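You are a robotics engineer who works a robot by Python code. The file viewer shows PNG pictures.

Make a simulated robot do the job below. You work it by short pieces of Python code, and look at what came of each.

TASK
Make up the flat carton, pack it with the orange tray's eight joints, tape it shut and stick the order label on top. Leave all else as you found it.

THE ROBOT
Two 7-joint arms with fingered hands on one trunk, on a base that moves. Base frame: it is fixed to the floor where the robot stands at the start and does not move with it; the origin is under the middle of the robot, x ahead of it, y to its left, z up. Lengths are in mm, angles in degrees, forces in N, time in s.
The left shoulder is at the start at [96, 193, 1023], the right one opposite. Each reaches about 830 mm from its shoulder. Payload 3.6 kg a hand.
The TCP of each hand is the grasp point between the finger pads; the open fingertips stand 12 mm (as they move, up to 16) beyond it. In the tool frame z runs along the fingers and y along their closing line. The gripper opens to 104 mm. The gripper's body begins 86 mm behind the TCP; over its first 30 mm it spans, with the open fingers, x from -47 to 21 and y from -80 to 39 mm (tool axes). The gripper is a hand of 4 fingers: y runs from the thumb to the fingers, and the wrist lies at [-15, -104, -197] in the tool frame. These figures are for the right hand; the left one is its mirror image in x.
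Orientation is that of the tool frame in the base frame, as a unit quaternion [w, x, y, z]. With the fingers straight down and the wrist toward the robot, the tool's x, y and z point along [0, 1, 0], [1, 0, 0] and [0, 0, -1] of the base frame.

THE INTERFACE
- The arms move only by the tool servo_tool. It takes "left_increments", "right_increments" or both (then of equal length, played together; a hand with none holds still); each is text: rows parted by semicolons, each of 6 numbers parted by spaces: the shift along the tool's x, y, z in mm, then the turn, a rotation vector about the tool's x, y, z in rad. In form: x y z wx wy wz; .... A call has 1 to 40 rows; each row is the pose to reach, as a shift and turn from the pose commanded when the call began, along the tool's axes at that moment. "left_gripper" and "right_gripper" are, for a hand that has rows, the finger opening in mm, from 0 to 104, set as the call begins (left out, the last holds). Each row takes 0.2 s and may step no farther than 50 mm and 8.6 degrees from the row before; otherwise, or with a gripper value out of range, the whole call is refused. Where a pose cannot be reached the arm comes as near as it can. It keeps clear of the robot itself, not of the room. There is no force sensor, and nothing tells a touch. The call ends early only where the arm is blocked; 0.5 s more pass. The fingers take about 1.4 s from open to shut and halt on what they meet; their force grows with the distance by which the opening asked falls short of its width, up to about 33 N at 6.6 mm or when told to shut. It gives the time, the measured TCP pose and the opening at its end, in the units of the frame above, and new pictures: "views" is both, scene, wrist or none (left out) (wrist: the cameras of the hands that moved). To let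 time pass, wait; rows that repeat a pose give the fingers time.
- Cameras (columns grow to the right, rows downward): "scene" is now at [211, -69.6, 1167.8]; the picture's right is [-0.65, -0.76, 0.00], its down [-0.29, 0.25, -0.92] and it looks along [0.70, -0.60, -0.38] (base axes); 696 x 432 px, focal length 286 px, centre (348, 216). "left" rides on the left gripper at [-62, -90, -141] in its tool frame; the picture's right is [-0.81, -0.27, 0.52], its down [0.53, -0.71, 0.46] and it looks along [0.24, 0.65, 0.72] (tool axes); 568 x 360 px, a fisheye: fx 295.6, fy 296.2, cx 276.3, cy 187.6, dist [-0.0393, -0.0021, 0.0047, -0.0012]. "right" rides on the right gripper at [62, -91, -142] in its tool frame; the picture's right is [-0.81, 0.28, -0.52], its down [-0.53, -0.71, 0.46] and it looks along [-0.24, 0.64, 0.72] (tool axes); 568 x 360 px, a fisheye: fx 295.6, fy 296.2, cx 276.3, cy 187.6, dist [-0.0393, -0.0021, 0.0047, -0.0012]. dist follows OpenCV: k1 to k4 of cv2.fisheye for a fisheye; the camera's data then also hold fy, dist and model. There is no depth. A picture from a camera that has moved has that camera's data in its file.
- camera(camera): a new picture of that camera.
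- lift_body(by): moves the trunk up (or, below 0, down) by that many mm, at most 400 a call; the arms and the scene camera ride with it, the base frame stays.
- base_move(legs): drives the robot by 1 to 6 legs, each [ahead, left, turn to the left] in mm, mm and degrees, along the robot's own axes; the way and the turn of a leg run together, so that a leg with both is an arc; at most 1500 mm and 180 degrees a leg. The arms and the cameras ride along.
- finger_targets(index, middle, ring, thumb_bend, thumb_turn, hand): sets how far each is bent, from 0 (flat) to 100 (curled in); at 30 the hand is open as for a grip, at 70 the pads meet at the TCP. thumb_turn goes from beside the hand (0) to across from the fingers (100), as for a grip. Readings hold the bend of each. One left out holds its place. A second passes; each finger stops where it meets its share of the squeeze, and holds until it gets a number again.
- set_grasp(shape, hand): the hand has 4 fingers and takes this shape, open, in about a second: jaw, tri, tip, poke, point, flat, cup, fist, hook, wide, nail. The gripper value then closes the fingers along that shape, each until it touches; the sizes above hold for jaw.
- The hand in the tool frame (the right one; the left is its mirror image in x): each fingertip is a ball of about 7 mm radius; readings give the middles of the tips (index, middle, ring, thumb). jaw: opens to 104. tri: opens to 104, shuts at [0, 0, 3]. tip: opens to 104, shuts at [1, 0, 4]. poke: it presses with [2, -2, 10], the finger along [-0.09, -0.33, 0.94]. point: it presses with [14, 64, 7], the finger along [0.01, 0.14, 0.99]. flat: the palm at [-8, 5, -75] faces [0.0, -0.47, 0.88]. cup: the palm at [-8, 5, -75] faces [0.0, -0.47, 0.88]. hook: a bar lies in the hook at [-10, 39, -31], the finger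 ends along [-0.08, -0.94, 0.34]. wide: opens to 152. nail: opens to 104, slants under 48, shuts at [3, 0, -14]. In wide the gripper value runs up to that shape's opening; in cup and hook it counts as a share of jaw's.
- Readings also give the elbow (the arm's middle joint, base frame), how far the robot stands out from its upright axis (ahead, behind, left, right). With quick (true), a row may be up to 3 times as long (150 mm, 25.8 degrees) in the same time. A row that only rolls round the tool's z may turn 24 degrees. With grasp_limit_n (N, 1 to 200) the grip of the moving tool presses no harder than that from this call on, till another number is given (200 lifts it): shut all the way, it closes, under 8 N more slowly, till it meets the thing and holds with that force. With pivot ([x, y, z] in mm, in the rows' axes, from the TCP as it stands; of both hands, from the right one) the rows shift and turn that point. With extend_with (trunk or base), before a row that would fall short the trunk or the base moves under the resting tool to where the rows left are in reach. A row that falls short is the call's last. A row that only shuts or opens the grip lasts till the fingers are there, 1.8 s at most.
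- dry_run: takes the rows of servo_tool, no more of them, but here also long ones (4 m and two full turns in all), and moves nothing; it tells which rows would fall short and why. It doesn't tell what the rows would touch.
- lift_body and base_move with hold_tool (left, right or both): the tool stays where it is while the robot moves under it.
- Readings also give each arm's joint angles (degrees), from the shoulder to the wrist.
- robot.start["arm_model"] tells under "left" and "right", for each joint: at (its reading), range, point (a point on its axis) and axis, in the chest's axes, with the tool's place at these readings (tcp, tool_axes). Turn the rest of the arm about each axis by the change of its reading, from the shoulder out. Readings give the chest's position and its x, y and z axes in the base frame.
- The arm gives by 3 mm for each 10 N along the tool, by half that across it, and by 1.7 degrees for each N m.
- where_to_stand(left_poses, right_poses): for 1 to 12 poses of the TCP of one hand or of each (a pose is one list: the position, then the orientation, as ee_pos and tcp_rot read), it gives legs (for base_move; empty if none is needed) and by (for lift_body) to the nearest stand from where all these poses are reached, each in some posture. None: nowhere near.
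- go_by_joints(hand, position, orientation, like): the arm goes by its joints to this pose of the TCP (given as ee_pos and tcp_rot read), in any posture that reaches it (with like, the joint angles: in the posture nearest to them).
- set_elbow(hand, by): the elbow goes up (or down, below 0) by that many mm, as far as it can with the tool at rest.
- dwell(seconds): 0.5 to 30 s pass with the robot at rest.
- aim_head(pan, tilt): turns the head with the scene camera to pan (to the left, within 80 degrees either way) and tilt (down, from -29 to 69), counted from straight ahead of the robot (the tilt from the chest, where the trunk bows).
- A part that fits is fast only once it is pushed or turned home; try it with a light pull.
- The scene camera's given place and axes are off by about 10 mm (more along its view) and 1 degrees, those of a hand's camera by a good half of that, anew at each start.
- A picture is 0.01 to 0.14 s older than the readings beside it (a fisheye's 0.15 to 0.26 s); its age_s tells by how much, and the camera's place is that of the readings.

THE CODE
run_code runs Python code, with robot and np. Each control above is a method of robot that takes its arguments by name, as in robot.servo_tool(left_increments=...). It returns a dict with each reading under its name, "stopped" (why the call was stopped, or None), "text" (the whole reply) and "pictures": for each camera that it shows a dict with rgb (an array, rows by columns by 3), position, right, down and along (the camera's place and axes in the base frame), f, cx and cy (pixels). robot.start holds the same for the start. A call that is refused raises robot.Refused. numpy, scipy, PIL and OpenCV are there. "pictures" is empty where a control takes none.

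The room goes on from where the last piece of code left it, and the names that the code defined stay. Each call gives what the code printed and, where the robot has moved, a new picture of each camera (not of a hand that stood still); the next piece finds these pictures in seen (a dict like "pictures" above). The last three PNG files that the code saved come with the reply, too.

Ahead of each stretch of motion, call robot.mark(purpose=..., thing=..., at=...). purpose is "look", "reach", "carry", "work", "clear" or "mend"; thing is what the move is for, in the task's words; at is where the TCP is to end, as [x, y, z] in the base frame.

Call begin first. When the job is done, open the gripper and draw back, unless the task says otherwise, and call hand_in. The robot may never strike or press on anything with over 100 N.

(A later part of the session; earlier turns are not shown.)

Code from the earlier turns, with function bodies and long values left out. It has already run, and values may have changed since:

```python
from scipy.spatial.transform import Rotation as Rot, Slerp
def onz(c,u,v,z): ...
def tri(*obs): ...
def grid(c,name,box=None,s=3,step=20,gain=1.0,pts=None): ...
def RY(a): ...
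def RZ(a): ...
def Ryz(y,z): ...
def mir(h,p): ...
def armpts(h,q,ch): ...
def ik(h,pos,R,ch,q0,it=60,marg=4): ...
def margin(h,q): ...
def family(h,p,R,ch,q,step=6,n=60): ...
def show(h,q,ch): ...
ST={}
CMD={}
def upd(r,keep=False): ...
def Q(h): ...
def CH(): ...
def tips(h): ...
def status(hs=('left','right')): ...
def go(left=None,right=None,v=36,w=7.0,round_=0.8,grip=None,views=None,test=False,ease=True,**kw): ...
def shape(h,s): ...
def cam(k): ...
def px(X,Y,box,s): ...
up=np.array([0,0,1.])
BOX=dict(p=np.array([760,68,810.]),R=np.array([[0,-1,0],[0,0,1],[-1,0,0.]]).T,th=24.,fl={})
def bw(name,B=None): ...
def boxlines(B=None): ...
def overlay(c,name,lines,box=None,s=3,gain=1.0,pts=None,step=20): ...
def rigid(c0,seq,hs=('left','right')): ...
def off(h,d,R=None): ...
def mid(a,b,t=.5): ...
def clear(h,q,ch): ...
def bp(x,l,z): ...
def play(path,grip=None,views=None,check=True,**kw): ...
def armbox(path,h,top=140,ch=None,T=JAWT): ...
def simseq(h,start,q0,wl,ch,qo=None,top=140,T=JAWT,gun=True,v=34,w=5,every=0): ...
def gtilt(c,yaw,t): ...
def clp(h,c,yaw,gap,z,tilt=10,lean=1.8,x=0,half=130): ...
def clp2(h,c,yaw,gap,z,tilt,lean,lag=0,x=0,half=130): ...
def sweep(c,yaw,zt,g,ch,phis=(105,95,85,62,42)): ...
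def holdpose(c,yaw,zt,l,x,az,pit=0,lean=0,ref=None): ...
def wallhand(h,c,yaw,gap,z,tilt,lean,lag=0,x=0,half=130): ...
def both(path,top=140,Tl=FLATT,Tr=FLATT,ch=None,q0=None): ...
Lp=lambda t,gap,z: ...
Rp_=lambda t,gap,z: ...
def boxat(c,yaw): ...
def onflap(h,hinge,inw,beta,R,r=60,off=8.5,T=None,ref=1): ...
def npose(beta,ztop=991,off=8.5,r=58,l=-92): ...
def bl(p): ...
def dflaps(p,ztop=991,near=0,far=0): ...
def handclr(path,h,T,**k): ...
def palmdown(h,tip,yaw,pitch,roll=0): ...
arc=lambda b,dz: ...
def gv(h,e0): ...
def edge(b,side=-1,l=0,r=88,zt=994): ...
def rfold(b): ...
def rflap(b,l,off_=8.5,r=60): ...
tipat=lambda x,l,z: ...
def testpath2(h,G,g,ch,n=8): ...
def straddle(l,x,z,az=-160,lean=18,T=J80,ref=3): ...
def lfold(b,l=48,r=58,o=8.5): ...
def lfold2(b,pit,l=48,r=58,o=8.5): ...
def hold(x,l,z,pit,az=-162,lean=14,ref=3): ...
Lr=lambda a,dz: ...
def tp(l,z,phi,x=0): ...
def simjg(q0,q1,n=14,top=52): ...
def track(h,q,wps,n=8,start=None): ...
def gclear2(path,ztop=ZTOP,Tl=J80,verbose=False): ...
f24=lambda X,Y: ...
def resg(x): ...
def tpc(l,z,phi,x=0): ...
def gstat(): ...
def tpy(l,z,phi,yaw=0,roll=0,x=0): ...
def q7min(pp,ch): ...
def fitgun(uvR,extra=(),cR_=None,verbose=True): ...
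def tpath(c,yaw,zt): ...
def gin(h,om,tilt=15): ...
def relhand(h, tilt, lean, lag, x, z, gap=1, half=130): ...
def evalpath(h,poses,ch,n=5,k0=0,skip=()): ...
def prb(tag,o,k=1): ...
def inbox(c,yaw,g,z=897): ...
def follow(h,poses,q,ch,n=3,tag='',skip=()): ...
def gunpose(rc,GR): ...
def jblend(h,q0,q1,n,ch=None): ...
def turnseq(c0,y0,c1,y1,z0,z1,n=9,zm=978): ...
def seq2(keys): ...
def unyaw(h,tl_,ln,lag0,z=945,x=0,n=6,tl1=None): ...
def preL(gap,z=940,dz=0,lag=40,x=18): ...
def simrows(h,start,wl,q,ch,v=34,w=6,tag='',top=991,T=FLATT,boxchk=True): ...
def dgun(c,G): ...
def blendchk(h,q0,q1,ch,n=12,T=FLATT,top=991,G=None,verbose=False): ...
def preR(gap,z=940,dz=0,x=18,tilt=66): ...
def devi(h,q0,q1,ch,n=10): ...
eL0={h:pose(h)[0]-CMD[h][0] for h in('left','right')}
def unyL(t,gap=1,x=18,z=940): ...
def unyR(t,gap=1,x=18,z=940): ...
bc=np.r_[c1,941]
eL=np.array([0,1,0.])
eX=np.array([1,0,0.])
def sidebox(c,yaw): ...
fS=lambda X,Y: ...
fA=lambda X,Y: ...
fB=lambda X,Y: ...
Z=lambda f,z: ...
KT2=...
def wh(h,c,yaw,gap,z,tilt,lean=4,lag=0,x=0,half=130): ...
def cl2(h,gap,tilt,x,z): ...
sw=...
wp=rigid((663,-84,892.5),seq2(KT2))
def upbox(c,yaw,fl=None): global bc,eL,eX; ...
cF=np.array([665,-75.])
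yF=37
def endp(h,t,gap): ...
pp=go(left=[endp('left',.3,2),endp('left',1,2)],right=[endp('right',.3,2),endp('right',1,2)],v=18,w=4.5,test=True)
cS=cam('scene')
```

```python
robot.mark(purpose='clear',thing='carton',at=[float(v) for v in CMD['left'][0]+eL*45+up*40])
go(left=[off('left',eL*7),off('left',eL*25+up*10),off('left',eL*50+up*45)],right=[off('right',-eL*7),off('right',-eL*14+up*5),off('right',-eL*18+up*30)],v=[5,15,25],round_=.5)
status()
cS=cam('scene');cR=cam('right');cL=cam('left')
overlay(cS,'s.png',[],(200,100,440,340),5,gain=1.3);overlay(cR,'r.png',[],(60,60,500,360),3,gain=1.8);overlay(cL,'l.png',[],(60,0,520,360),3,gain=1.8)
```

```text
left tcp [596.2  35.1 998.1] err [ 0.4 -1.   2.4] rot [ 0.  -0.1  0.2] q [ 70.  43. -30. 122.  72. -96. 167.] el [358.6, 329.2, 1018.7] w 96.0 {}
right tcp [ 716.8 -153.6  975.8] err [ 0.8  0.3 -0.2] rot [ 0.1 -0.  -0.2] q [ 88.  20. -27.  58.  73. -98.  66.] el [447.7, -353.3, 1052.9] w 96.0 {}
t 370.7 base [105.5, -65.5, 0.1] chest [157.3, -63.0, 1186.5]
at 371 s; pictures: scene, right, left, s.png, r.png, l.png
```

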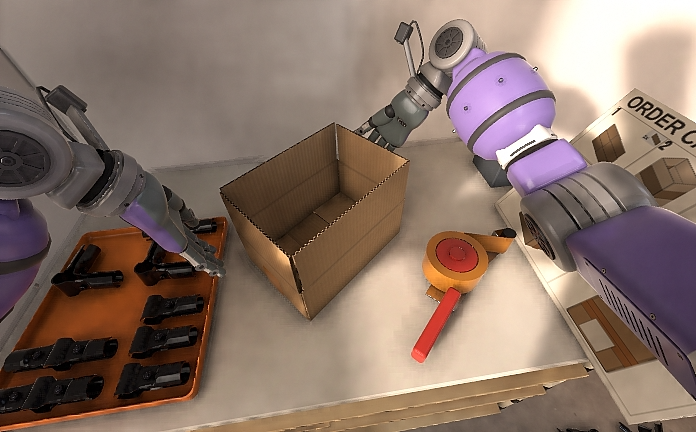

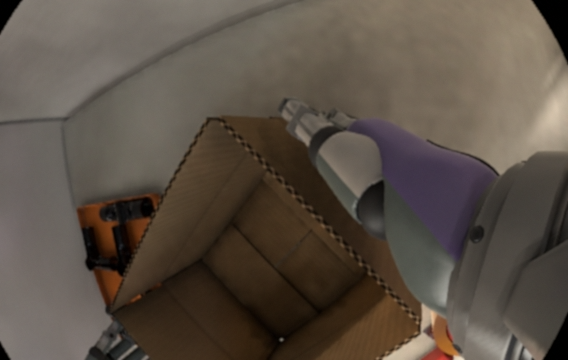

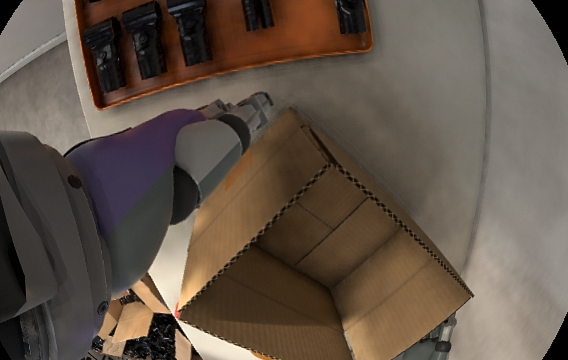

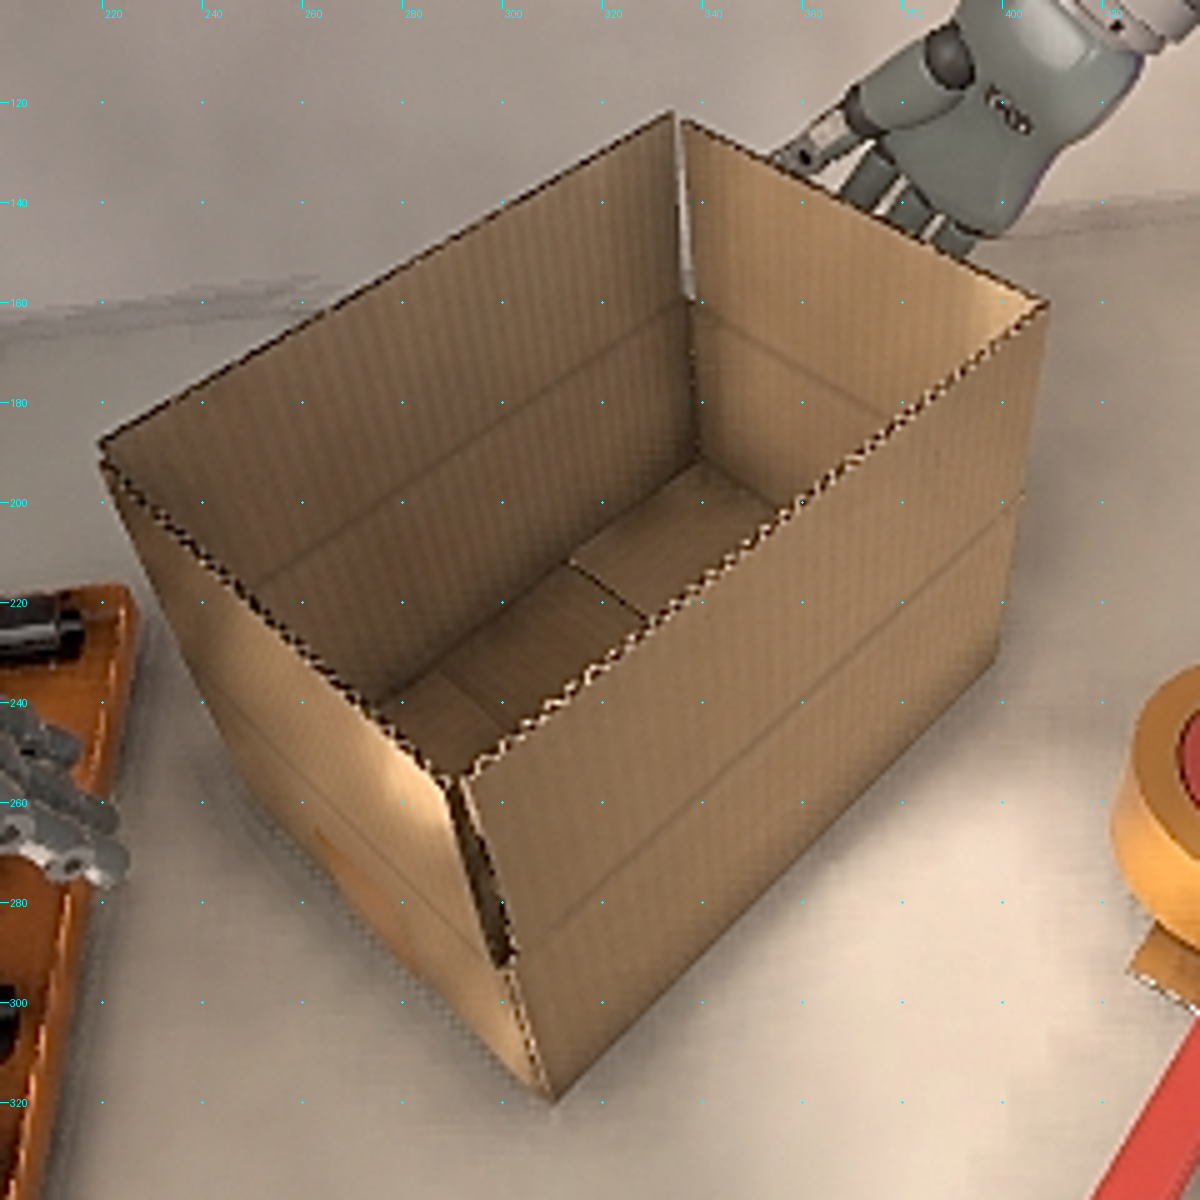

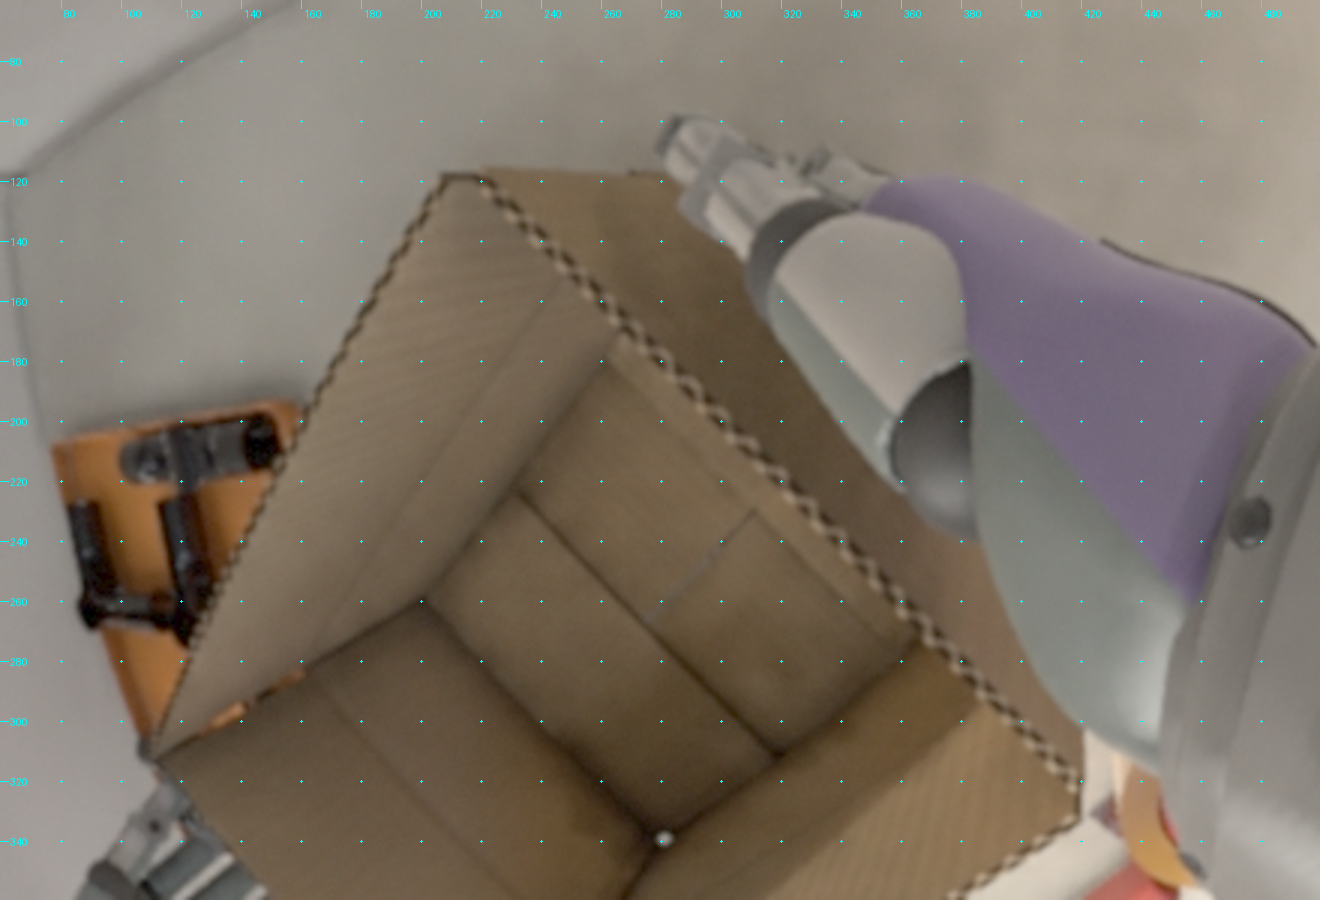

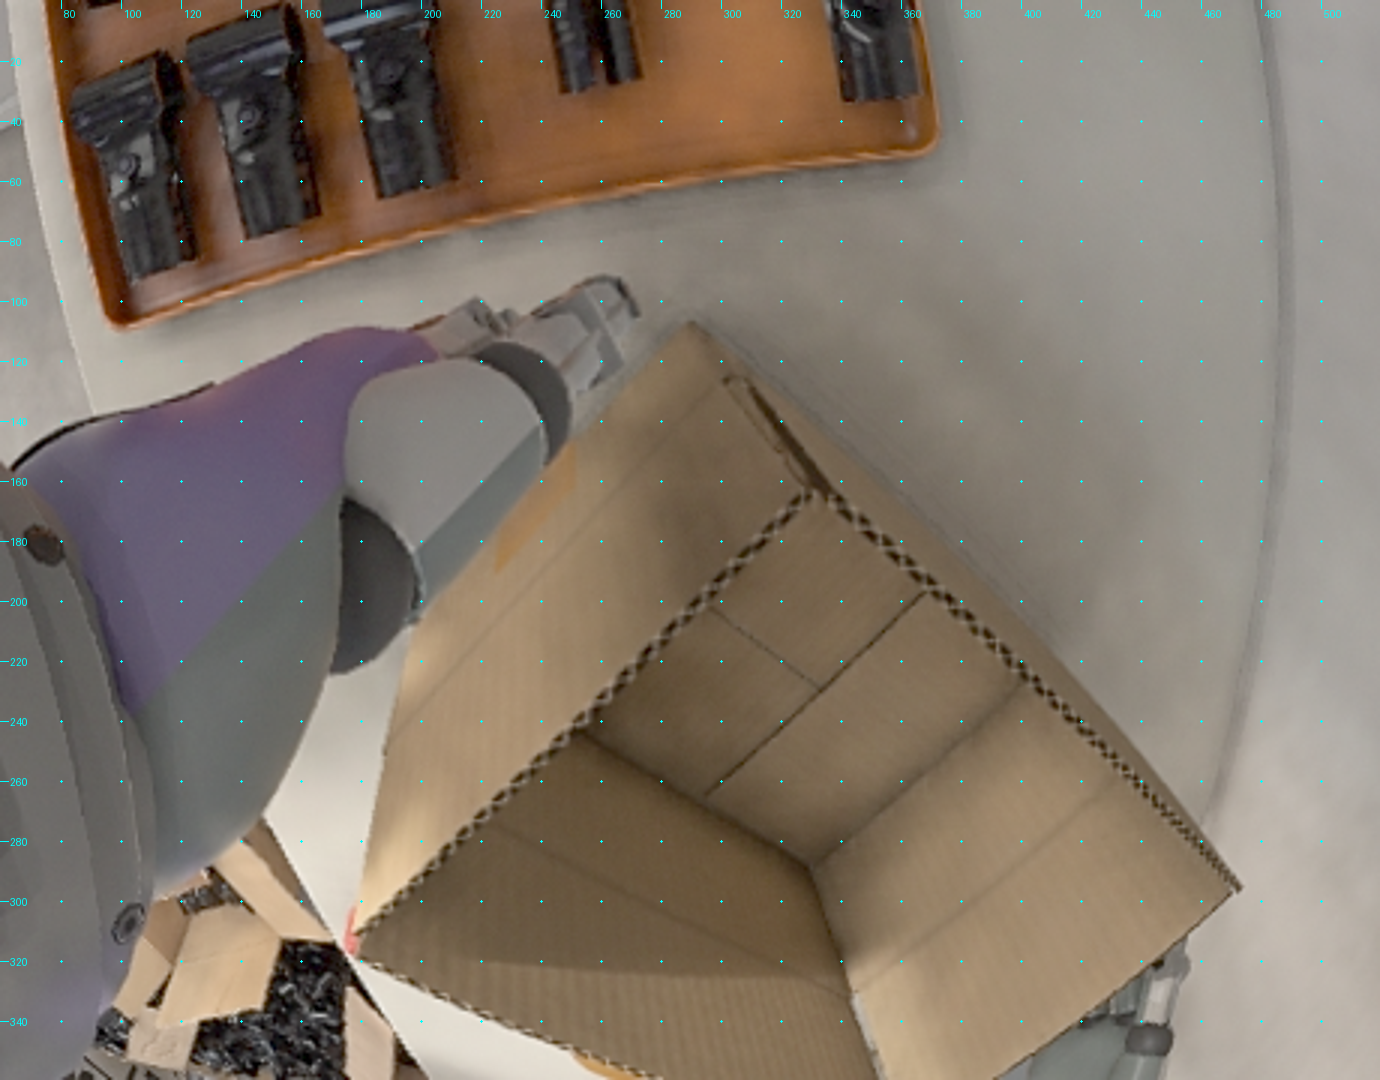

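```python
cS371,cR371,cL371=cS,cR,cL
S_=lambda X,Y:(cS371,*px(X,Y,(200,100),5));R_=lambda X,Y:(cR371,*px(X,Y,(60,60),3));L_=lambda X,Y:(cL371,*px(X,Y,(60,0),3))
FP={}
for nm,o in dict(AD=[S_(100,442),R_(155,755),L_(832,497)],DA=[S_(675,115),R_(443,175),L_(1240,886)],DC=[S_(684,122),R_(483,178),L_(1236,893)],CD=[S_(1047,302),R_(1078,780)],CB=[S_(1047,305),R_(1080,820)],BC=[S_(468,782),L_(356,955)],BA=[S_(448,788),L_(356,938)],AB=[S_(102,462),R_(152,762),L_(812,493)],Dfl=[S_(700,462),L_(810,865)],flapD=[S_(570,563),L_(1022,682)],flapA=[S_(443,672),R_(517,492),L_(928,590)],Dcr=[S_(692,300),L_(855,992)]).items():
    p,e=tri(*o);FP[nm]=p;print(nm,np.round(p,1),e,bl(p))
for nm,f,z in (('Bbot',S_(553,1102),801),('Cbot',S_(995,662),801),('Abot',L_(692,322),801),('Afl',R_(422,600),808),('Bfl',R_(663,838),808)): p=onz(*f,z);print(nm,np.round(p),bl(p))
```

```text
AD [646.8  70.2 993.3] [0.4, 0.9, 1.0] [ 73. 127. 993.]
DA [ 801.8 -131.2  992.2] [1.1, 2.4, 1.5] [  75. -127.  992.]
DC [ 800.6 -136.3  989.6] [2.0, 0.9, 1.7] [  71. -131.  990.]
CD [ 659.5 -237.   988.7] [0.4, 0.4] [-102. -126.  989.]
CB [ 652.7 -235.9  993. ] [1.3, 1.3] [-107. -121.  993.]
BC [498.3 -34.4 993.8] [0.5, 0.5] [-109.  133.  994.]
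BA [499.8 -29.4 991.1] [0.0, 0.0] [-104.  136.  991.]
AB [642.7  71.7 992.2] [2.8, 3.2, 0.8] [ 70. 131. 992.]
Dfl [ 644.1 -108.7  937.9] [12.3, 12.3] [-37. -14. 938.]
flapD [726.7 -74.1 863.4] [28.7, 28.7] [ 50. -36. 863.]
flapA [697.1 -24.1 841.1] [32.7, 5.7, 29.9] [ 56.  21. 841.]
Dcr [ 645.6 -109.7 1002.4] [14.7, 14.7] [ -36.  -16. 1002.]
Bbot [496. -32. 801.] [-109.  136.  801.]
Cbot [ 654. -239.  801.] [-108. -124.  801.]
Abot [645.  73. 801.] [ 73. 130. 801.]
Afl [644.  75. 808.] [ 73. 132. 808.]
Bfl [502. -32. 808.] [-104.  133.  808.]
at 371 s; pictures: none, as the robot has not moved
```

```python
upbox((650,-82.8),37.5);BOX['th']=90
def gpose(tcp,az,a=0,lam=0):
    # tool y (towards the fingers) at azimuth az, a: wrist comes over the TCP, lam: upper hand leans to tool +x
    R=RZ(az)@Ryz([1,0,0],[0,0,-1]);xs=R[:,0];ys=R[:,1]
    R=Rot.from_rotvec(np.cross(up,xs)*np.radians(lam)).as_matrix()@Rot.from_rotvec(np.cross(up,ys)*np.radians(a)).as_matrix()@R
    return np.array(tcp,float),R
ch=CH()
p,R=gpose((0,0,0),0,20,10);print(R@mir('left',[-15,-104,-197]),R@mir('left',[62,-91,-142]))
for nm,tcp in(('S2+',(510,383.5,821)),('S1+',(454.5,386,821)),('S2-',(507,323.5,821)),('S1-',(451.6,326,821))):
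    for a,lam in(((5,-5),(20,-5)) if nm[-1]=='+' else ((5,10),(20,10))):
        P_=gpose(tcp,-2.7,a,lam);prb((nm,a,lam),evalpath('left',[P_,(P_[0]+up*110,P_[1])],ch,n=6,skip=('tray','table')),2)
```

```text
[-30.4  53.1 214.7] [-36.9 -32.5 172.8]
('S2+', 5, -5) 71 marg 17 err 0.4 {'lwall': 40} [119.  -2. 121. 112. 133.  74.  51.] [132.  -6. 110. 118. 117.  78.  57.]
('S2+', 5, -5) 63 marg 12 err 0.4 {'lwall': 40} [ 99. -10. 102. 112. 145.  89.  69.] [108. -11.  90. 118. 131.  99.  72.]
('S2+', 20, -5) 63 marg 12 err 0.3 {'lwall': 42} [ 115.   -8.  113.  104.  -63.  -67. -109.] [ 127.  -11.  104.  109.  -77.  -74. -105.]
('S2+', 20, -5) 60 marg 11 err 0.3 {'lwall': 42} [ 95. -12.  91. 104. -50. -86. -96.] [104. -12.  82. 109. -62. -97. -97.]
('S1+', 5, -5) 74 marg 18 err 0.1 {'lwall': 39, 'sill': 45} [ 126.    7.  127.  119.  -50.  -74. -144.] [ 140.    1.  114.  126.  -66.  -75. -137.]
('S1+', 5, -5) 69 marg 16 err 0.1 {'lwall': 39, 'sill': 45} [ 105.   -5.  111.  119.  -39.  -92. -126.] [ 115.   -6.   97.  126.  -55.  -99. -123.]
('S1+', 20, -5) 70 marg 16 err 0.5 {'lwall': 41} [122.  -2. 121. 113. 117.  64.  56.] [135.  -7. 110. 119. 101.  69.  62.]
('S1+', 20, -5) 62 marg 12 err 0.4 {'lwall': 41} [101. -10. 101. 113. 128.  84.  69.] [111. -11.  90. 119. 113.  93.  69.]
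('S2-', 5, 10) 65 marg 23 err 0.2 {'lwall': 21} [-10. 119. -18. 112. 127.   6.  -7.] [ 20. 124. -31. 119. 128. -10.  -4.]
('S2-', 5, 10) 55 marg 11 err 0.1 {'lwall': 46, 'sill': 33} [ 20.  29.  30. 112.  50. -88. -11.] [  29.   38.   33.  119.   58. -104.    1.]
('S2-', 20, 10) 57 marg 8 err 0.0 {'lwall': 45} [-20. 130. -11. 104. -12.  11. 142.] [  2. 139. -22. 110. -10.  22. 146.]
('S2-', 20, 10) 42 marg 1 err 0.0 {'lwall': 45} [-24. 141. -18. 104.  47.  15.  90.] [ -3. 146. -26. 110.  17.  23. 123.]
('S1-', 5, 10) 43 marg 17 err 0.1 {'lwall': 10, 'sill': 39} [  6. 115. -37. 120. 133.   8. -21.] [ 34. 127. -48. 127. 133.  -7. -15.]
('S1-', 5, 10) 41 marg 1 err 0.1 {'lwall': 45, 'sill': 42} [  33.    5.   53.  120.   32. -112.  -37.] [  27.   29.   46.  127.   57. -114.   -5.]
('S1-', 20, 10) 56 marg 8 err 0.0 {'lwall': 41} [-11. 127. -22. 113.  -9.   6. 134.] [ 10. 139. -33. 119.  -6.  18. 137.]
('S1-', 20, 10) 53 marg 10 err 0.0 {'lwall': 33} [ -9. 124. -22. 113. -38.   7. 161.] [ 17. 132. -32. 119. -34.  21. 162.]
at 371 s; pictures: none, as the robot has not moved
```

```python
def chest2(bx,by,lift):
    # from readings: lift 160 and 260
    t=(lift-160)/100.;p=np.array([52.5,2,1186])*(1-t)+np.array([8.5,1.5,1293])*t+np.array([1,0,0])*4*t*(1-t)*2;pit=27.3*(1-t)+14.2*t
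    return p+[bx,by,0],RY(pit)
print(chest2(105.5,-65.5,160),CH())
def natural(h,P_,ch,dz=110,skip=('tray','table')):
    out=[]
    for q0_ in ([30,20,0,100,30,-70,10],[60,20,-20,80,50,-70,-20],[40,5,30,100,0,-70,-20]):
        q,e=ik(h,*P_,ch,np.array(q0_,float))
        if e>1: continue
        for qq in family(h,*P_,ch,q,step=10,n=12):
            if qq[1]>75 or abs(qq[2])>80: continue
            q2,e2=ik(h,P_[0]+up*dz,P_[1],ch,qq,marg=1)
            W={k:min(v[0],clear(h,q2,ch)[k][0]) for k,v in clear(h,qq,ch).items() if k not in skip}
            out.append((min(min(margin(h,qq),margin(h,q2)),20)*2+min(min(W.values()),45)-5*e2,qq,W,min(margin(h,qq),margin(h,q2))))
    out.sort(key=lambda t:-t[0]);return out
tests=dict(S2p=gpose((510,383.5,821),-2.7,15,-5),S1p=gpose((454.5,386,821),-2.7,15,-5),S2m=gpose((507,323.5,821),-2.7,15,10),S1m=gpose((452,326,821),-2.7,15,10),T1=gpose((446,178,821),-2.7,15,0),S3=gpose((735,220,826),-2,5,4),La=gpose((632,340,824),-2,15,0),
  box0=gpose(bp(30,-70,824),-52.5,5,-4),box3=gpose(bp(10,85,824),-52.5,25,2))
for by_,lf in((-65,160),(-65,210),(0,160),(0,200),(50,180)):
    ch_=chest2(105.5,by_,lf);print(by_,lf)
    for nm,P_ in tests.items():
        o=natural('left',P_,ch_,dz=200 if nm[:3]=='box' else 90)
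        print('   ',nm,(round(o[0][0]),'marg',round(o[0][3]),np.round(o[0][1]),{k:v for k,v in o[0][2].items() if v<60}) if o else None)
```

```text
(array([ 158. ,  -63.5, 1186. ]), array([[ 0.9,  0. ,  0.5],
       [ 0. ,  1. ,  0. ],
       [-0.5,  0. ,  0.9]])) (array([ 157.3,  -63. , 1186.5]), array([[ 0.9,  0. ,  0.5],
       [ 0. ,  1. ,  0. ],
       [-0.5,  0. ,  0.9]]))
-65 160
    S2p (50, 'marg', 5, array([ 78., -11.,  77., 107., -32., -98., -87.]), {'lwall': 41})
    S1p (44, 'marg', 3, array([  54.,   -3.,   62.,  116.,   -7., -112.,  -69.]), {'lwall': 40})
    S2m (48, 'marg', 2, array([  34.,   22.,   32.,  107.,   37., -107.,  -18.]), {'lwall': 45, 'sill': 46})
    S1m (42, 'marg', 22, array([-22.,  72.,  31., 116.,  75., -54.,  13.]), {'lwall': 2, 'sill': 5})
    T1 (0, 'marg', 1, array([  18.,   20.,    6.,  138.,   22., -106.,    9.]), {'sill': 36})
    S3 (84, 'marg', 21, array([ 63.,  15.,   4.,  75.,  19., -81.,  -8.]), {})
    La (76, 'marg', 17, array([ 52.,  42.,  -5.,  84.,  43., -85.,  -2.]), {'sill': 42})
    box0 (85, 'marg', 33, array([ 93.,  10., -76.,  64.,  61., -55.,  -2.]), {})
    box3 (81, 'marg', 18, array([ 93.,  27., -78.,  87.,  69., -77.,   6.]), {})
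-65 210
    S2p (69, 'marg', 15, array([ 22.,  32.,  20.,  98.,  33., -85., -16.]), {'lwall': 41, 'sill': 40})
    S1p (62, 'marg', 19, array([  8.,  36.,  25., 107.,  39., -83., -13.]), {'lwall': 40, 'sill': 26})
    S2m (70, 'marg', 14, array([ 22.,  31.,  20.,  97.,  45., -88., -12.]), {'lwall': 45, 'sill': 44})
    S1m (64, 'marg', 20, array([  7.,  37.,  23., 107.,  53., -83.,  -8.]), {'lwall': 44, 'sill': 26})
    T1 (57, 'marg', 6, array([ 11.,  39.,  -9., 128.,  27., -86.,  26.]), {'sill': 47})
    S3 (83, 'marg', 31, array([ 59.,  11.,   7.,  61.,  15., -70., -14.]), {})
    La (84, 'marg', 21, array([ 48.,  30.,   2.,  72.,  31., -81., -13.]), {})
    box0 (85, 'marg', 20, array([ 73.,  -3., -46.,  46.,  42., -58., -23.]), {})
    box3 (85, 'marg', 21, array([ 80.,  22., -76.,  75.,  65., -73.,  -1.]), {})
0 160
    S2p (48, 'marg', 4, array([  46.,   -3.,   41.,  116.,   -2., -109.,  -46.]), {'lwall': 41})
    S1p (44, 'marg', 3, array([  50.,  -13.,   56.,  125.,  -10., -112.,  -65.]), {'lwall': 40})
    S2m (11, 'marg', 1, array([  27.,   27.,   19.,  116.,   42., -100.,   -1.]), {'lwall': 45, 'sill': 9})
    S1m (3, 'marg', 1, array([  17.,   24.,   27.,  125.,   45., -102.,   -3.]), {'lwall': 44, 'sill': 1})
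    T1 (-99, 'marg', 1, array([  22.,   23.,  -11.,  140.,   16., -107.,   23.]), {'lwall': 11, 'sill': -31})
    S3 (84, 'marg', 21, array([ 62.,  13.,  -6.,  79.,  18., -81.,   3.]), {})
    La (58, 'marg', 7, array([ 74., -16.,  56.,  92., -29., -94., -55.]), {})
    box0 (84, 'marg', 21, array([ 95.,  -2., -78.,  51.,  61., -53.,  -1.]), {})
    box3 (81, 'marg', 18, array([ 94.,  17., -79.,  81.,  67., -77.,  10.]), {})
0 200
    S2p (50, 'marg', 5, array([ 56., -17.,  62., 109., -20., -95., -69.]), {'lwall': 41})
    S1p (43, 'marg', 2, array([  45.,  -16.,   59.,  118.,  -11., -102.,  -67.]), {'lwall': 40})
    S2m (49, 'marg', 2, array([  38.,   -4.,   41.,  108.,    9., -108.,  -38.]), {'lwall': 45, 'sill': 47})
    S1m (33, 'marg', 1, array([ 15.,  16.,  27., 118.,  36., -99., -12.]), {'lwall': 44, 'sill': 31})
    T1 (37, 'marg', 1, array([ 16.,  26., -15., 132.,  16., -96.,  26.]), {'sill': 35})
    S3 (84, 'marg', 26, array([ 58.,   3.,   7.,  69.,   7., -74.,  -9.]), {})
    La (74, 'marg', 15, array([ 46.,  26.,  -0.,  84.,  27., -86.,  -4.]), {'sill': 48})
    box0 (73, 'marg', 14, array([ 88.,  -9., -80.,  33.,  68., -46., -12.]), {})
    box3 (85, 'marg', 20, array([ 84.,  13., -77.,  71.,  63., -74.,   4.]), {})
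50 180
    S2p (44, 'marg', 2, array([  37.,   -6.,   33.,  118.,   -3., -104.,  -38.]), {'lwall': 41})
    S1p (-33, 'marg', 1, array([ 14.,  23.,  18., 128.,  26., -98.,  -4.]), {'lwall': 11, 'sill': -35})
    S2m (1, 'marg', 1, array([  31.,    3.,   25.,  118.,   19., -108.,  -17.]), {'lwall': 45, 'sill': -1})
    S1m (-10, 'marg', 1, array([ 14.,  20.,  18., 127.,  37., -99.,   1.]), {'lwall': 33, 'sill': -12})
    T1 (-35, 'marg', 1, array([  22.,   16.,  -20.,  135.,    6., -105.,   25.]), {'lwall': -7, 'sill': -28})
    S3 (84, 'marg', 22, array([ 59.,  -1.,   3.,  76.,   3., -78.,  -3.]), {})
    La (59, 'marg', 7, array([ 60., -15.,  40.,  93., -20., -94., -41.]), {})
    box0 (50, 'marg', 3, array([ 94., -20., -78.,  21.,  69., -46., -15.]), {})
    box3 (81, 'marg', 18, array([ 88.,   6., -77.,  69.,  62., -77.,   8.]), {})
at 371 s; pictures: none, as the robot has not moved
```

```python
tests['box0b']=gpose(bp(30,-72,824),-52.5,-3,-4);tests['T1b']=gpose((446,178,821),-2.7,0,0);tests['S1pb']=gpose((454.5,386,821),-2.7,3,-5);tests['S2pb']=gpose((510,383.5,821),-2.7,3,-5)
for by_,lf in((-65,230),(-65,255),(-110,230)):
    ch_=chest2(105.5,by_,lf);print(by_,lf)
    for nm,P_ in tests.items():
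        o=natural('left',P_,ch_,dz=200 if nm[:3]=='box' else 90)
        print('   ',nm,(round(o[0][0]),'marg',round(o[0][3]),np.round(o[0][1]),{k:v for k,v in o[0][2].items() if v<60}) if o else None)
```

```text
-65 230
    S2p (80, 'marg', 21, array([ 20.,  34.,  16.,  93.,  34., -80., -15.]), {'lwall': 41, 'sill': 42})
    S1p (69, 'marg', 20, array([  8.,  32.,  23., 103.,  36., -81., -16.]), {'lwall': 40, 'sill': 31})
    S2m (82, 'marg', 20, array([ 19.,  33.,  15.,  93.,  47., -82., -12.]), {'lwall': 45, 'sill': 44})
    S1m (70, 'marg', 20, array([  7.,  33.,  22., 102.,  50., -82., -12.]), {'lwall': 44, 'sill': 32})
    T1 (64, 'marg', 10, array([  9.,  38., -11., 123.,  26., -81.,  26.]), {'sill': 48})
    S3 (85, 'marg', 21, array([ 62.,  -0.,  32.,  53.,  -3., -65., -29.]), {})
    La (83, 'marg', 21, array([ 48.,  22.,  12.,  66.,  21., -80., -22.]), {})
    box0 (85, 'marg', 20, array([ 78.,  -3., -67.,  34.,  62., -46., -23.]), {})
    box3 (84, 'marg', 25, array([ 77.,  20., -78.,  69.,  65., -69.,  -4.]), {})
    box0b (85, 'marg', 21, array([ 66.,  -2., -40.,  44.,  43., -48., -32.]), {})
    T1b (50, 'marg', 2, array([ -5.,  27.,  -0., 129.,  15., -65.,  15.]), {})
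    S1pb (70, 'marg', 18, array([ 14.,  11.,  43., 106.,  30., -81., -41.]), {'lwall': 38, 'sill': 36})
    S2pb (77, 'marg', 32, array([ 12.,  29.,  24.,  98.,  37., -69., -21.]), {'lwall': 39, 'sill': 40})
-65 255
    S2p (80, 'marg', 30, array([ 18.,  38.,   8.,  86.,  36., -72., -12.]), {'lwall': 41, 'sill': 41})
    S1p (78, 'marg', 21, array([ 10.,  26.,  24.,  96.,  30., -79., -23.]), {'lwall': 40, 'sill': 40})
    S2m (83, 'marg', 26, array([ 18.,  33.,  11.,  86.,  47., -77., -13.]), {'lwall': 45, 'sill': 49})
    S1m (78, 'marg', 19, array([  9.,  27.,  23.,  96.,  44., -82., -18.]), {'lwall': 44, 'sill': 41})
    T1 (74, 'marg', 15, array([  9.,  41., -18., 117.,  26., -75.,  29.]), {'sill': 45})
    S3 (85, 'marg', 20, array([ 63.,   1.,  36.,  39.,  -6., -56., -31.]), {})
    La (85, 'marg', 25, array([ 58.,   4.,  51.,  56., -14., -74., -47.]), {})
    box0 None
    box3 (84, 'marg', 29, array([ 73.,  16., -79.,  60.,  67., -65.,  -9.]), {})
    box0b (79, 'marg', 18, array([ 75.,  -5., -77.,  23.,  87., -32., -41.]), {})
    T1b (61, 'marg', 8, array([ -6.,  32.,  -7., 122.,  14., -59.,  22.]), {})
    S1pb (76, 'marg', 20, array([ 16.,   6.,  46., 100.,  26., -79., -48.]), {'lwall': 38, 'sill': 38})
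    S2pb (77, 'marg', 20, array([ 28.,   3.,  48.,  92.,  16., -79., -54.]), {'lwall': 39})
-110 230
    S2p (80, 'marg', 36, array([ 18.,  49.,   6.,  85.,  48., -68., -11.]), {'lwall': 41, 'sill': 43})
    S1p (79, 'marg', 24, array([  9.,  37.,  26.,  95.,  41., -78., -21.]), {'lwall': 40, 'sill': 40})
    S2m (84, 'marg', 34, array([ 18.,  48.,   6.,  85.,  61., -71., -11.]), {'lwall': 45, 'sill': 45})
    S1m (81, 'marg', 19, array([ 10.,  34.,  27.,  94.,  51., -84., -20.]), {'lwall': 44, 'sill': 45})
    T1 (70, 'marg', 13, array([  5.,  37.,  -1., 121.,  30., -80.,  16.]), {})
    S3 (85, 'marg', 20, array([ 69.,   1.,  48.,  46., -12., -63., -40.]), {})
    La (85, 'marg', 23, array([ 65.,   7.,  57.,  57., -17., -78., -53.]), {})
    box0 (85, 'marg', 22, array([ 68.,  -1., -37.,  44.,  40., -57., -32.]), {})
    box3 (84, 'marg', 24, array([ 76.,  26., -76.,  72.,  67., -69.,  -8.]), {})
    box0b (85, 'marg', 21, array([ 60.,  -2., -24.,  51.,  36., -56., -41.]), {})
    T1b (56, 'marg', 6, array([ -7.,  26.,   9., 126.,  24., -64.,   6.]), {})
    S1pb (76, 'marg', 20, array([ 16.,  17.,  46.,  98.,  34., -80., -45.]), {'lwall': 38, 'sill': 38})
    S2pb (77, 'marg', 41, array([ 10.,  39.,  21.,  90.,  47., -62., -21.]), {'lwall': 39, 'sill': 40})
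at 371 s; pictures: none, as the robot has not moved
```

```python
robot.mark(purpose='reach',thing='joint',at=[510,383.5,821])
r=upd(robot.lift_body(by=75));print(r.get('stopped'))
shape('left','jaw');status();print(np.round(tips('left')),[bl(t).tolist() for t in tips('right')])
ch=CH()
def jawT(w): 
    y=w/2+7;return np.array([[5.5,y,4],[-10.8,y,4],[-27,y,0.5],[0,-y,3.]])
HV=gpose((510,383.5,905),-2.7,12,-5)
m_=mid(CMD['left'],HV,.5)
for via in ([(m_[0]+[20,-20,20],m_[1])],[(m_[0]+[50,-60,0],m_[1])]):
    q,last=simrows('left',CMD['left'],via+[HV],Q('left'),ch,w=8,v=40,T=jawT(46),top=994)
    q,last=simrows('left',last,[(HV[0]-up*84,HV[1])],q,ch,T=jawT(46))
```

```text
None
left tcp [ 597.8   35.9 1073.1] err [-0.3 -1.6  1.9] rot [ 0.2 -0.1  0.2] q [ 59.  37. -27. 116.  68. -99. 162.] el [340.5, 307.3, 1086.1] w 100.1 {}
right tcp [ 715.3 -153.3 1049. ] err [-0.5 -0.6 -1.2] rot [-0.1 -0.1  0.1] q [  83.   12.  -16.   42.   59. -100.   56.] el [436.9, -314.7, 1155.2] w 96.0 {}
t 373.0 base [105.5, -65.5, 0.1] chest [130.2, -63.1, 1266.7]
[[ 598.   61. 1018.]
 [ 583.   54. 1016.]
 [ 564.   54. 1012.]
 [ 612.   13. 1121.]] [[53.0, -158.0, 984.0], [38.0, -158.0, 965.0], [12.0, -157.0, 964.0], [59.0, -163.0, 1038.0]]
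 left 18 marg (13, 0) err 0.1 {'lwall': (-8, 'fore', 17), 'box': (36, 'fing', 1)} [ 32.  85. -36. 104.  65. -48.  22.] [ 184.  439. 1222.]
 left 5 marg (41, 0) err 0.1 {'lwall': (-7, 'fore', 0), 'sill': (43, 'fore', 4), 'tray': (27, 'palm', 4)} [ 30.  74. -39.  94.  56. -43.  20.] [ 193.  425. 1165.]
 left 18 marg (13, 0) err 0.2 {'lwall': (-8, 'fore', 17), 'box': (28, 'fing', 2)} [ 38.  85. -42. 104.  65. -48.  22.] [ 185.  439. 1225.]
 left 5 marg (41, 0) err 0.1 {'lwall': (-7, 'fore', 0), 'sill': (47, 'fore', 4), 'tray': (27, 'palm', 4)} [ 34.  75. -45.  94.  57. -41.  22.] [ 197.  426. 1172.]
at 373 s; pictures: scene, right, left
```

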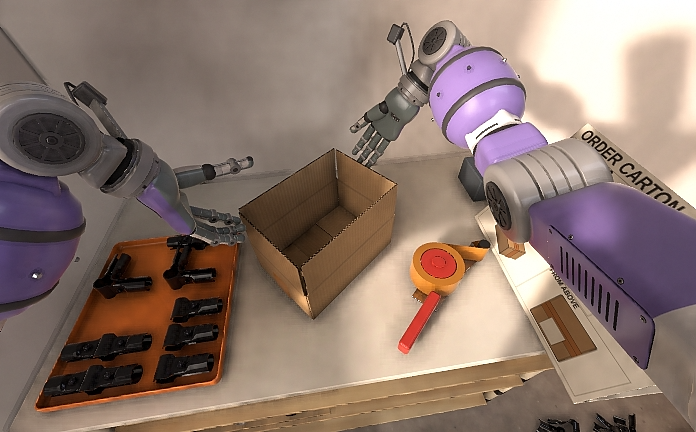

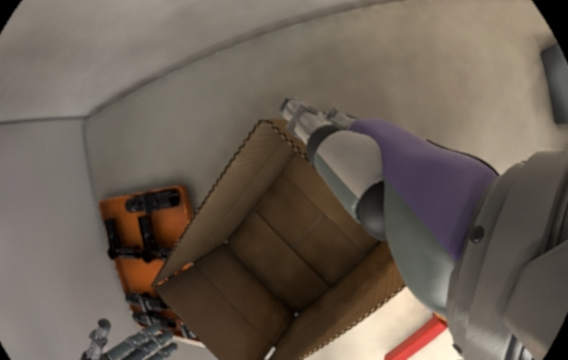

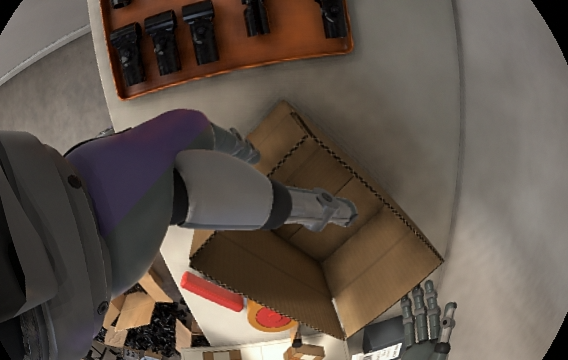

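```python
AZB=37.5-90
def carry_wps(pk_,pl_,zc=1040):
    # pick pose -> over the flaps -> above the place
    a=(pk_[0]+up*60,pk_[1]);top=(np.r_[pl_[0][:2],zc-8],pl_[1])
    edge_=np.r_[bp(bl(pl_[0])[0],190,0)[:2],zc];m=mid(a,top,.65)
    ins=np.r_[bp(bl(pl_[0])[0],max(bl(pl_[0])[1],85),0)[:2],zc+4]
    return [a,(edge_,m[1]),(ins,mid(a,top,.95)[1]),top] if bl(pl_[0])[1]<60 else [a,(edge_,m[1]),top]
picks=[gpose((510,383.5,821),-2.7,8,-5),gpose((454.5,386,821),-2.7,12,-5),gpose((735,220,826),-2,5,4),gpose((555,180,821),-2.7,20,0),gpose((500,180,821),-2.7,8,0)]
places=[gpose(bp(30,-65,824),AZB,5,-4),gpose(bp(30,-10,824),AZB,12,-4),gpose(bp(0,30,826),AZB,8,4),gpose(bp(10,82,824),AZB,25,2),gpose(bp(0,-70,860),AZB,0,0)]
q,e=ik('left',*picks[0],ch,np.array([20,28,20,93,34,-80,-15.]));show('left',q,ch);last=picks[0]
for i in range(5):
    W_=carry_wps(picks[i],places[i])
    q,last=simrows('left',last,W_+[places[i]],q,ch,tag='to box',v=40,w=7,boxchk=False)
    if i<4:
        W_=carry_wps(picks[i+1],places[i])[::-1]
        q,last=simrows('left',last,W_+[picks[i+1]],q,ch,tag='  to tray',v=40,w=7,boxchk=False)
```

```text
left [ 15.  29.  22.  96.  34. -74. -20.] el [163. 290. 992.] marg 41 {'lwall': (40, 'fore'), 'sill': (47, 'fore'), 'table': (72, 'palm'), 'tray': (28, 'palm')}
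to box left 24 marg (3, 10) err 0.4 {'lwall': (40, 'fore', 0), 'sill': (44, 'fore', 1), 'tray': (38, 'palm', 0)} [ 68.  -9. -32.  37.  32. -55. -33.] [ 400.   68. 1083.]
  to tray left 24 marg (2, 12) err 0.2 {'lwall': (40, 'fore', 22), 'sill': (30, 'fore', 22), 'tray': (27, 'palm', 23)} [  6.  30.  26. 103.  36. -77. -19.] [121. 296. 996.]
to box left 23 marg (1, 9) err 0.2 {'lwall': (40, 'fore', 0), 'sill': (30, 'fore', 0), 'tray': (36, 'palm', 0)} [ 63.   0. -39.  54.  33. -67. -24.] [ 387.  112. 1058.]
  to tray left 21 marg (4, 10) err 0.2 {'tray': (32, 'palm', 20)} [ 58.  19. -11.  53.  29. -60.  -6.] [ 362.  226. 1051.]
to box left 21 marg (4, 10) err 0.2 {'tray': (41, 'palm', 0)} [ 54.   7. -34.  70.  39. -73. -24.] [ 351.  150. 1021.]
  to tray left 18 marg (1, 9) err 0.2 {'tray': (22, 'palm', 17)} [ 33.  28. -15.  97.  27. -87.  15.] [248. 269. 998.]
to box left 17 marg (1, 5) err 0.3 {'tray': (31, 'palm', 0)} [ 63.  13. -51.  68.  45. -81. -14.] [ 381.  176. 1055.]
  to tray left 17 marg (4, 7) err 0.2 {'sill': (34, 'fore', 13), 'tray': (27, 'palm', 16)} [ 17.  45. -22. 117.  25. -69.  33.] [ 174.  343. 1032.]
to box left 20 marg (15, 4) err 0.2 {'sill': (32, 'fore', 2), 'tray': (37, 'palm', 0)} [ 67.   1. -48.  54.  46. -56. -19.] [ 399.  112. 1072.]
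at 373 s; pictures: none, as the robot has not moved
```

```python
IM=gpose((590,230,965),0,5,-3)
m_=mid(CMD['left'],IM,.5)
q,last=simrows('left',CMD['left'],[(m_[0]+[0,0,25],m_[1]),IM],Q('left'),ch,w=8,v=40,T=jawT(60),top=994)
HV=gpose((510,383.5,895),-2.7,8,-5)
for qq in family('left',*IM,ch,q,step=14,n=10):
    el=armpts('left',qq,ch)[3]
    if el[2]<armpts('left',q,ch)[3][2]-60:
        print(np.round(el-armpts('left',q,ch)[3]),end=' ');simrows('left',IM,[HV,(HV[0]-up*74,HV[1])],qq,ch,boxchk=False)
pp=go(left=[(m_[0]+[0,0,25],m_[1]),IM],w=8,v=40,test=True)
```

```text
left 18 marg (12, 0) err 0.5 {'lwall': (28, 'fore', 17), 'box': (32, 'fing', 0)} [ 60.  64. -48. 113.  48. -72.  43.] [ 267.  401. 1157.]
[ -8. -40. -77.]  left 10 marg (31, 0) err 0.2 {'lwall': (13, 'fore', 5), 'sill': (14, 'fore', 9), 'tray': (28, 'palm', 9)} [  9.  61.  -7.  96.  50. -50.   9.] [ 154.  401. 1104.]
[  -7.  -64. -104.]  left 10 marg (26, 0) err 0.1 {'lwall': (40, 'fore', 7), 'sill': (13, 'fore', 9), 'tray': (28, 'palm', 9)} [  9.  50.   4.  96.  46. -59.  -1.] [ 146.  370. 1060.]
[  -5.  -93. -129.]  left 10 marg (21, 0) err 0.1 {'lwall': (40, 'fore', 7), 'sill': (23, 'fore', 8), 'tray': (28, 'palm', 9)} [ 11.  41.  12.  96.  41. -66.  -9.] [ 148.  339. 1027.]
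[  -0. -127. -149.]  left 10 marg (18, 0) err 0.1 {'lwall': (40, 'fore', 7), 'sill': (36, 'fore', 7), 'tray': (28, 'palm', 9)} [ 13.  33.  18.  96.  36. -71. -16.] [ 156.  307. 1003.]
[   7. -162. -163.]  left 10 marg (14, 0) err 0.1 {'lwall': (40, 'fore', 7), 'sill': (51, 'fore', 7), 'tray': (28, 'palm', 9)} [ 17.  26.  24.  96.  32. -76. -23.] [169. 277. 985.]
[  15. -198. -171.]  left 10 marg (12, 0) err 0.1 {'lwall': (40, 'fore', 7), 'tray': (28, 'palm', 9)} [ 20.  20.  30.  96.  27. -80. -30.] [185. 248. 973.]
[  26. -235. -173.]  left 10 marg (11, 0) err 0.1 {'lwall': (40, 'fore', 7), 'tray': (28, 'palm', 9)} [ 24.  14.  36.  96.  22. -83. -37.] [204. 220. 966.]
[  37. -270. -169.]  left 10 marg (10, 0) err 0.1 {'lwall': (40, 'fore', 7), 'tray': (28, 'palm', 9)} [ 28.   8.  41.  96.  16. -85. -44.] [226. 194. 964.]
pred left 18 rows err 0.5 marg 12 q [ 60.  64. -48. 113.  48. -72.  43.] {'lwall': (28, 'fore', 17)}
dry: every row is in reach
left fingertips at the last pose, as now bent (base frame): [[650.0, 223.0, 959.0], [650.0, 240.0, 958.0], [656.0, 257.0, 965.0], [536.0, 222.0, 967.0]]
at 373 s; pictures: scene
```

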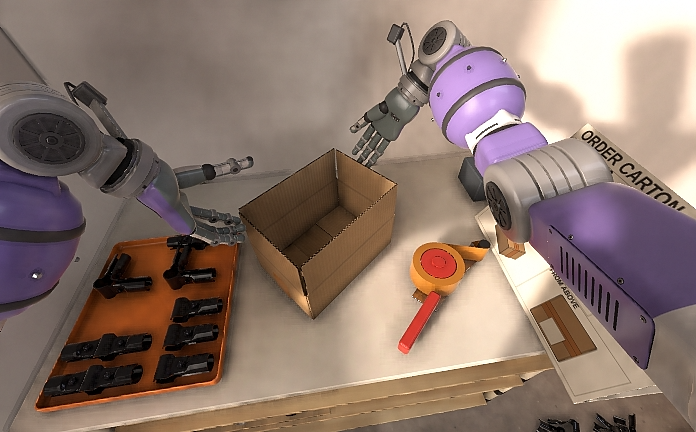

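```python
IM=gpose((595,205,955),0,3,-3);m_=mid(CMD['left'],IM,.5)
q,last=simrows('left',CMD['left'],[(m_[0]+[0,5,30],m_[1]),IM],Q('left'),ch,w=8,v=40,T=jawT(80),top=994)
go(left=[(m_[0]+[0,5,30],m_[1]),IM],w=8,v=40,grip={'left':46});status(('left',))
z0=ST['left_elbow'][2];F=family('left',*IM,CH(),Q('left'),step=10,n=20);zmin=min(armpts('left',f_,CH())[3][2] for f_ in F);print(z0,zmin)
r=upd(robot.set_elbow(hand='left',by=float(zmin+7-z0)),keep=True);status(('left',))
cL=cam('left');cS=cam('scene');grid(cL,'l.png',None,2.4,gain=1.7);grid(cS,'s.png',(0,100,300,420),4,gain=1.5);print(ST['left_fingertips'])
```

```text
left 18 marg (12, 0) err 0.5 {'lwall': (36, 'fore', 17), 'box': (25, 'fing', 0)} [ 61.  61. -51. 114.  43. -72.  47.] [ 277.  393. 1148.]
left tcp [593.8 204.8 956.2] err [-1.2 -0.2  1.2] rot [ 0.1 -0.1 -0.2] q [ 59.  61. -50. 114.  43. -72.  46.] el [275.2, 390.9, 1145.9] w 45.2 {'lwall': (36, 'fore')}
t 377.1 base [105.5, -65.5, 0.1] chest [130.2, -63.2, 1266.7]
1145.9 977.5035658356844
left tcp [594.1 204.9 956. ] err [-0.9 -0.1  1. ] rot [ 0.1 -0.1 -0.2] q [ 36.  21.   1. 115.  18. -97.   6.] el [265.6, 240.0, 988.9] w 45.2 {}
t 379.0 base [105.5, -65.5, 0.1] chest [130.2, -62.8, 1266.5]
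[[-5.6, 30.2, 4.5], [11.1, 29.7, 4.5], [26.9, 30.8, 0.2], [-0.6, -30.8, 2.8]]
at 379 s; pictures: scene, left, l.png, s.png
```

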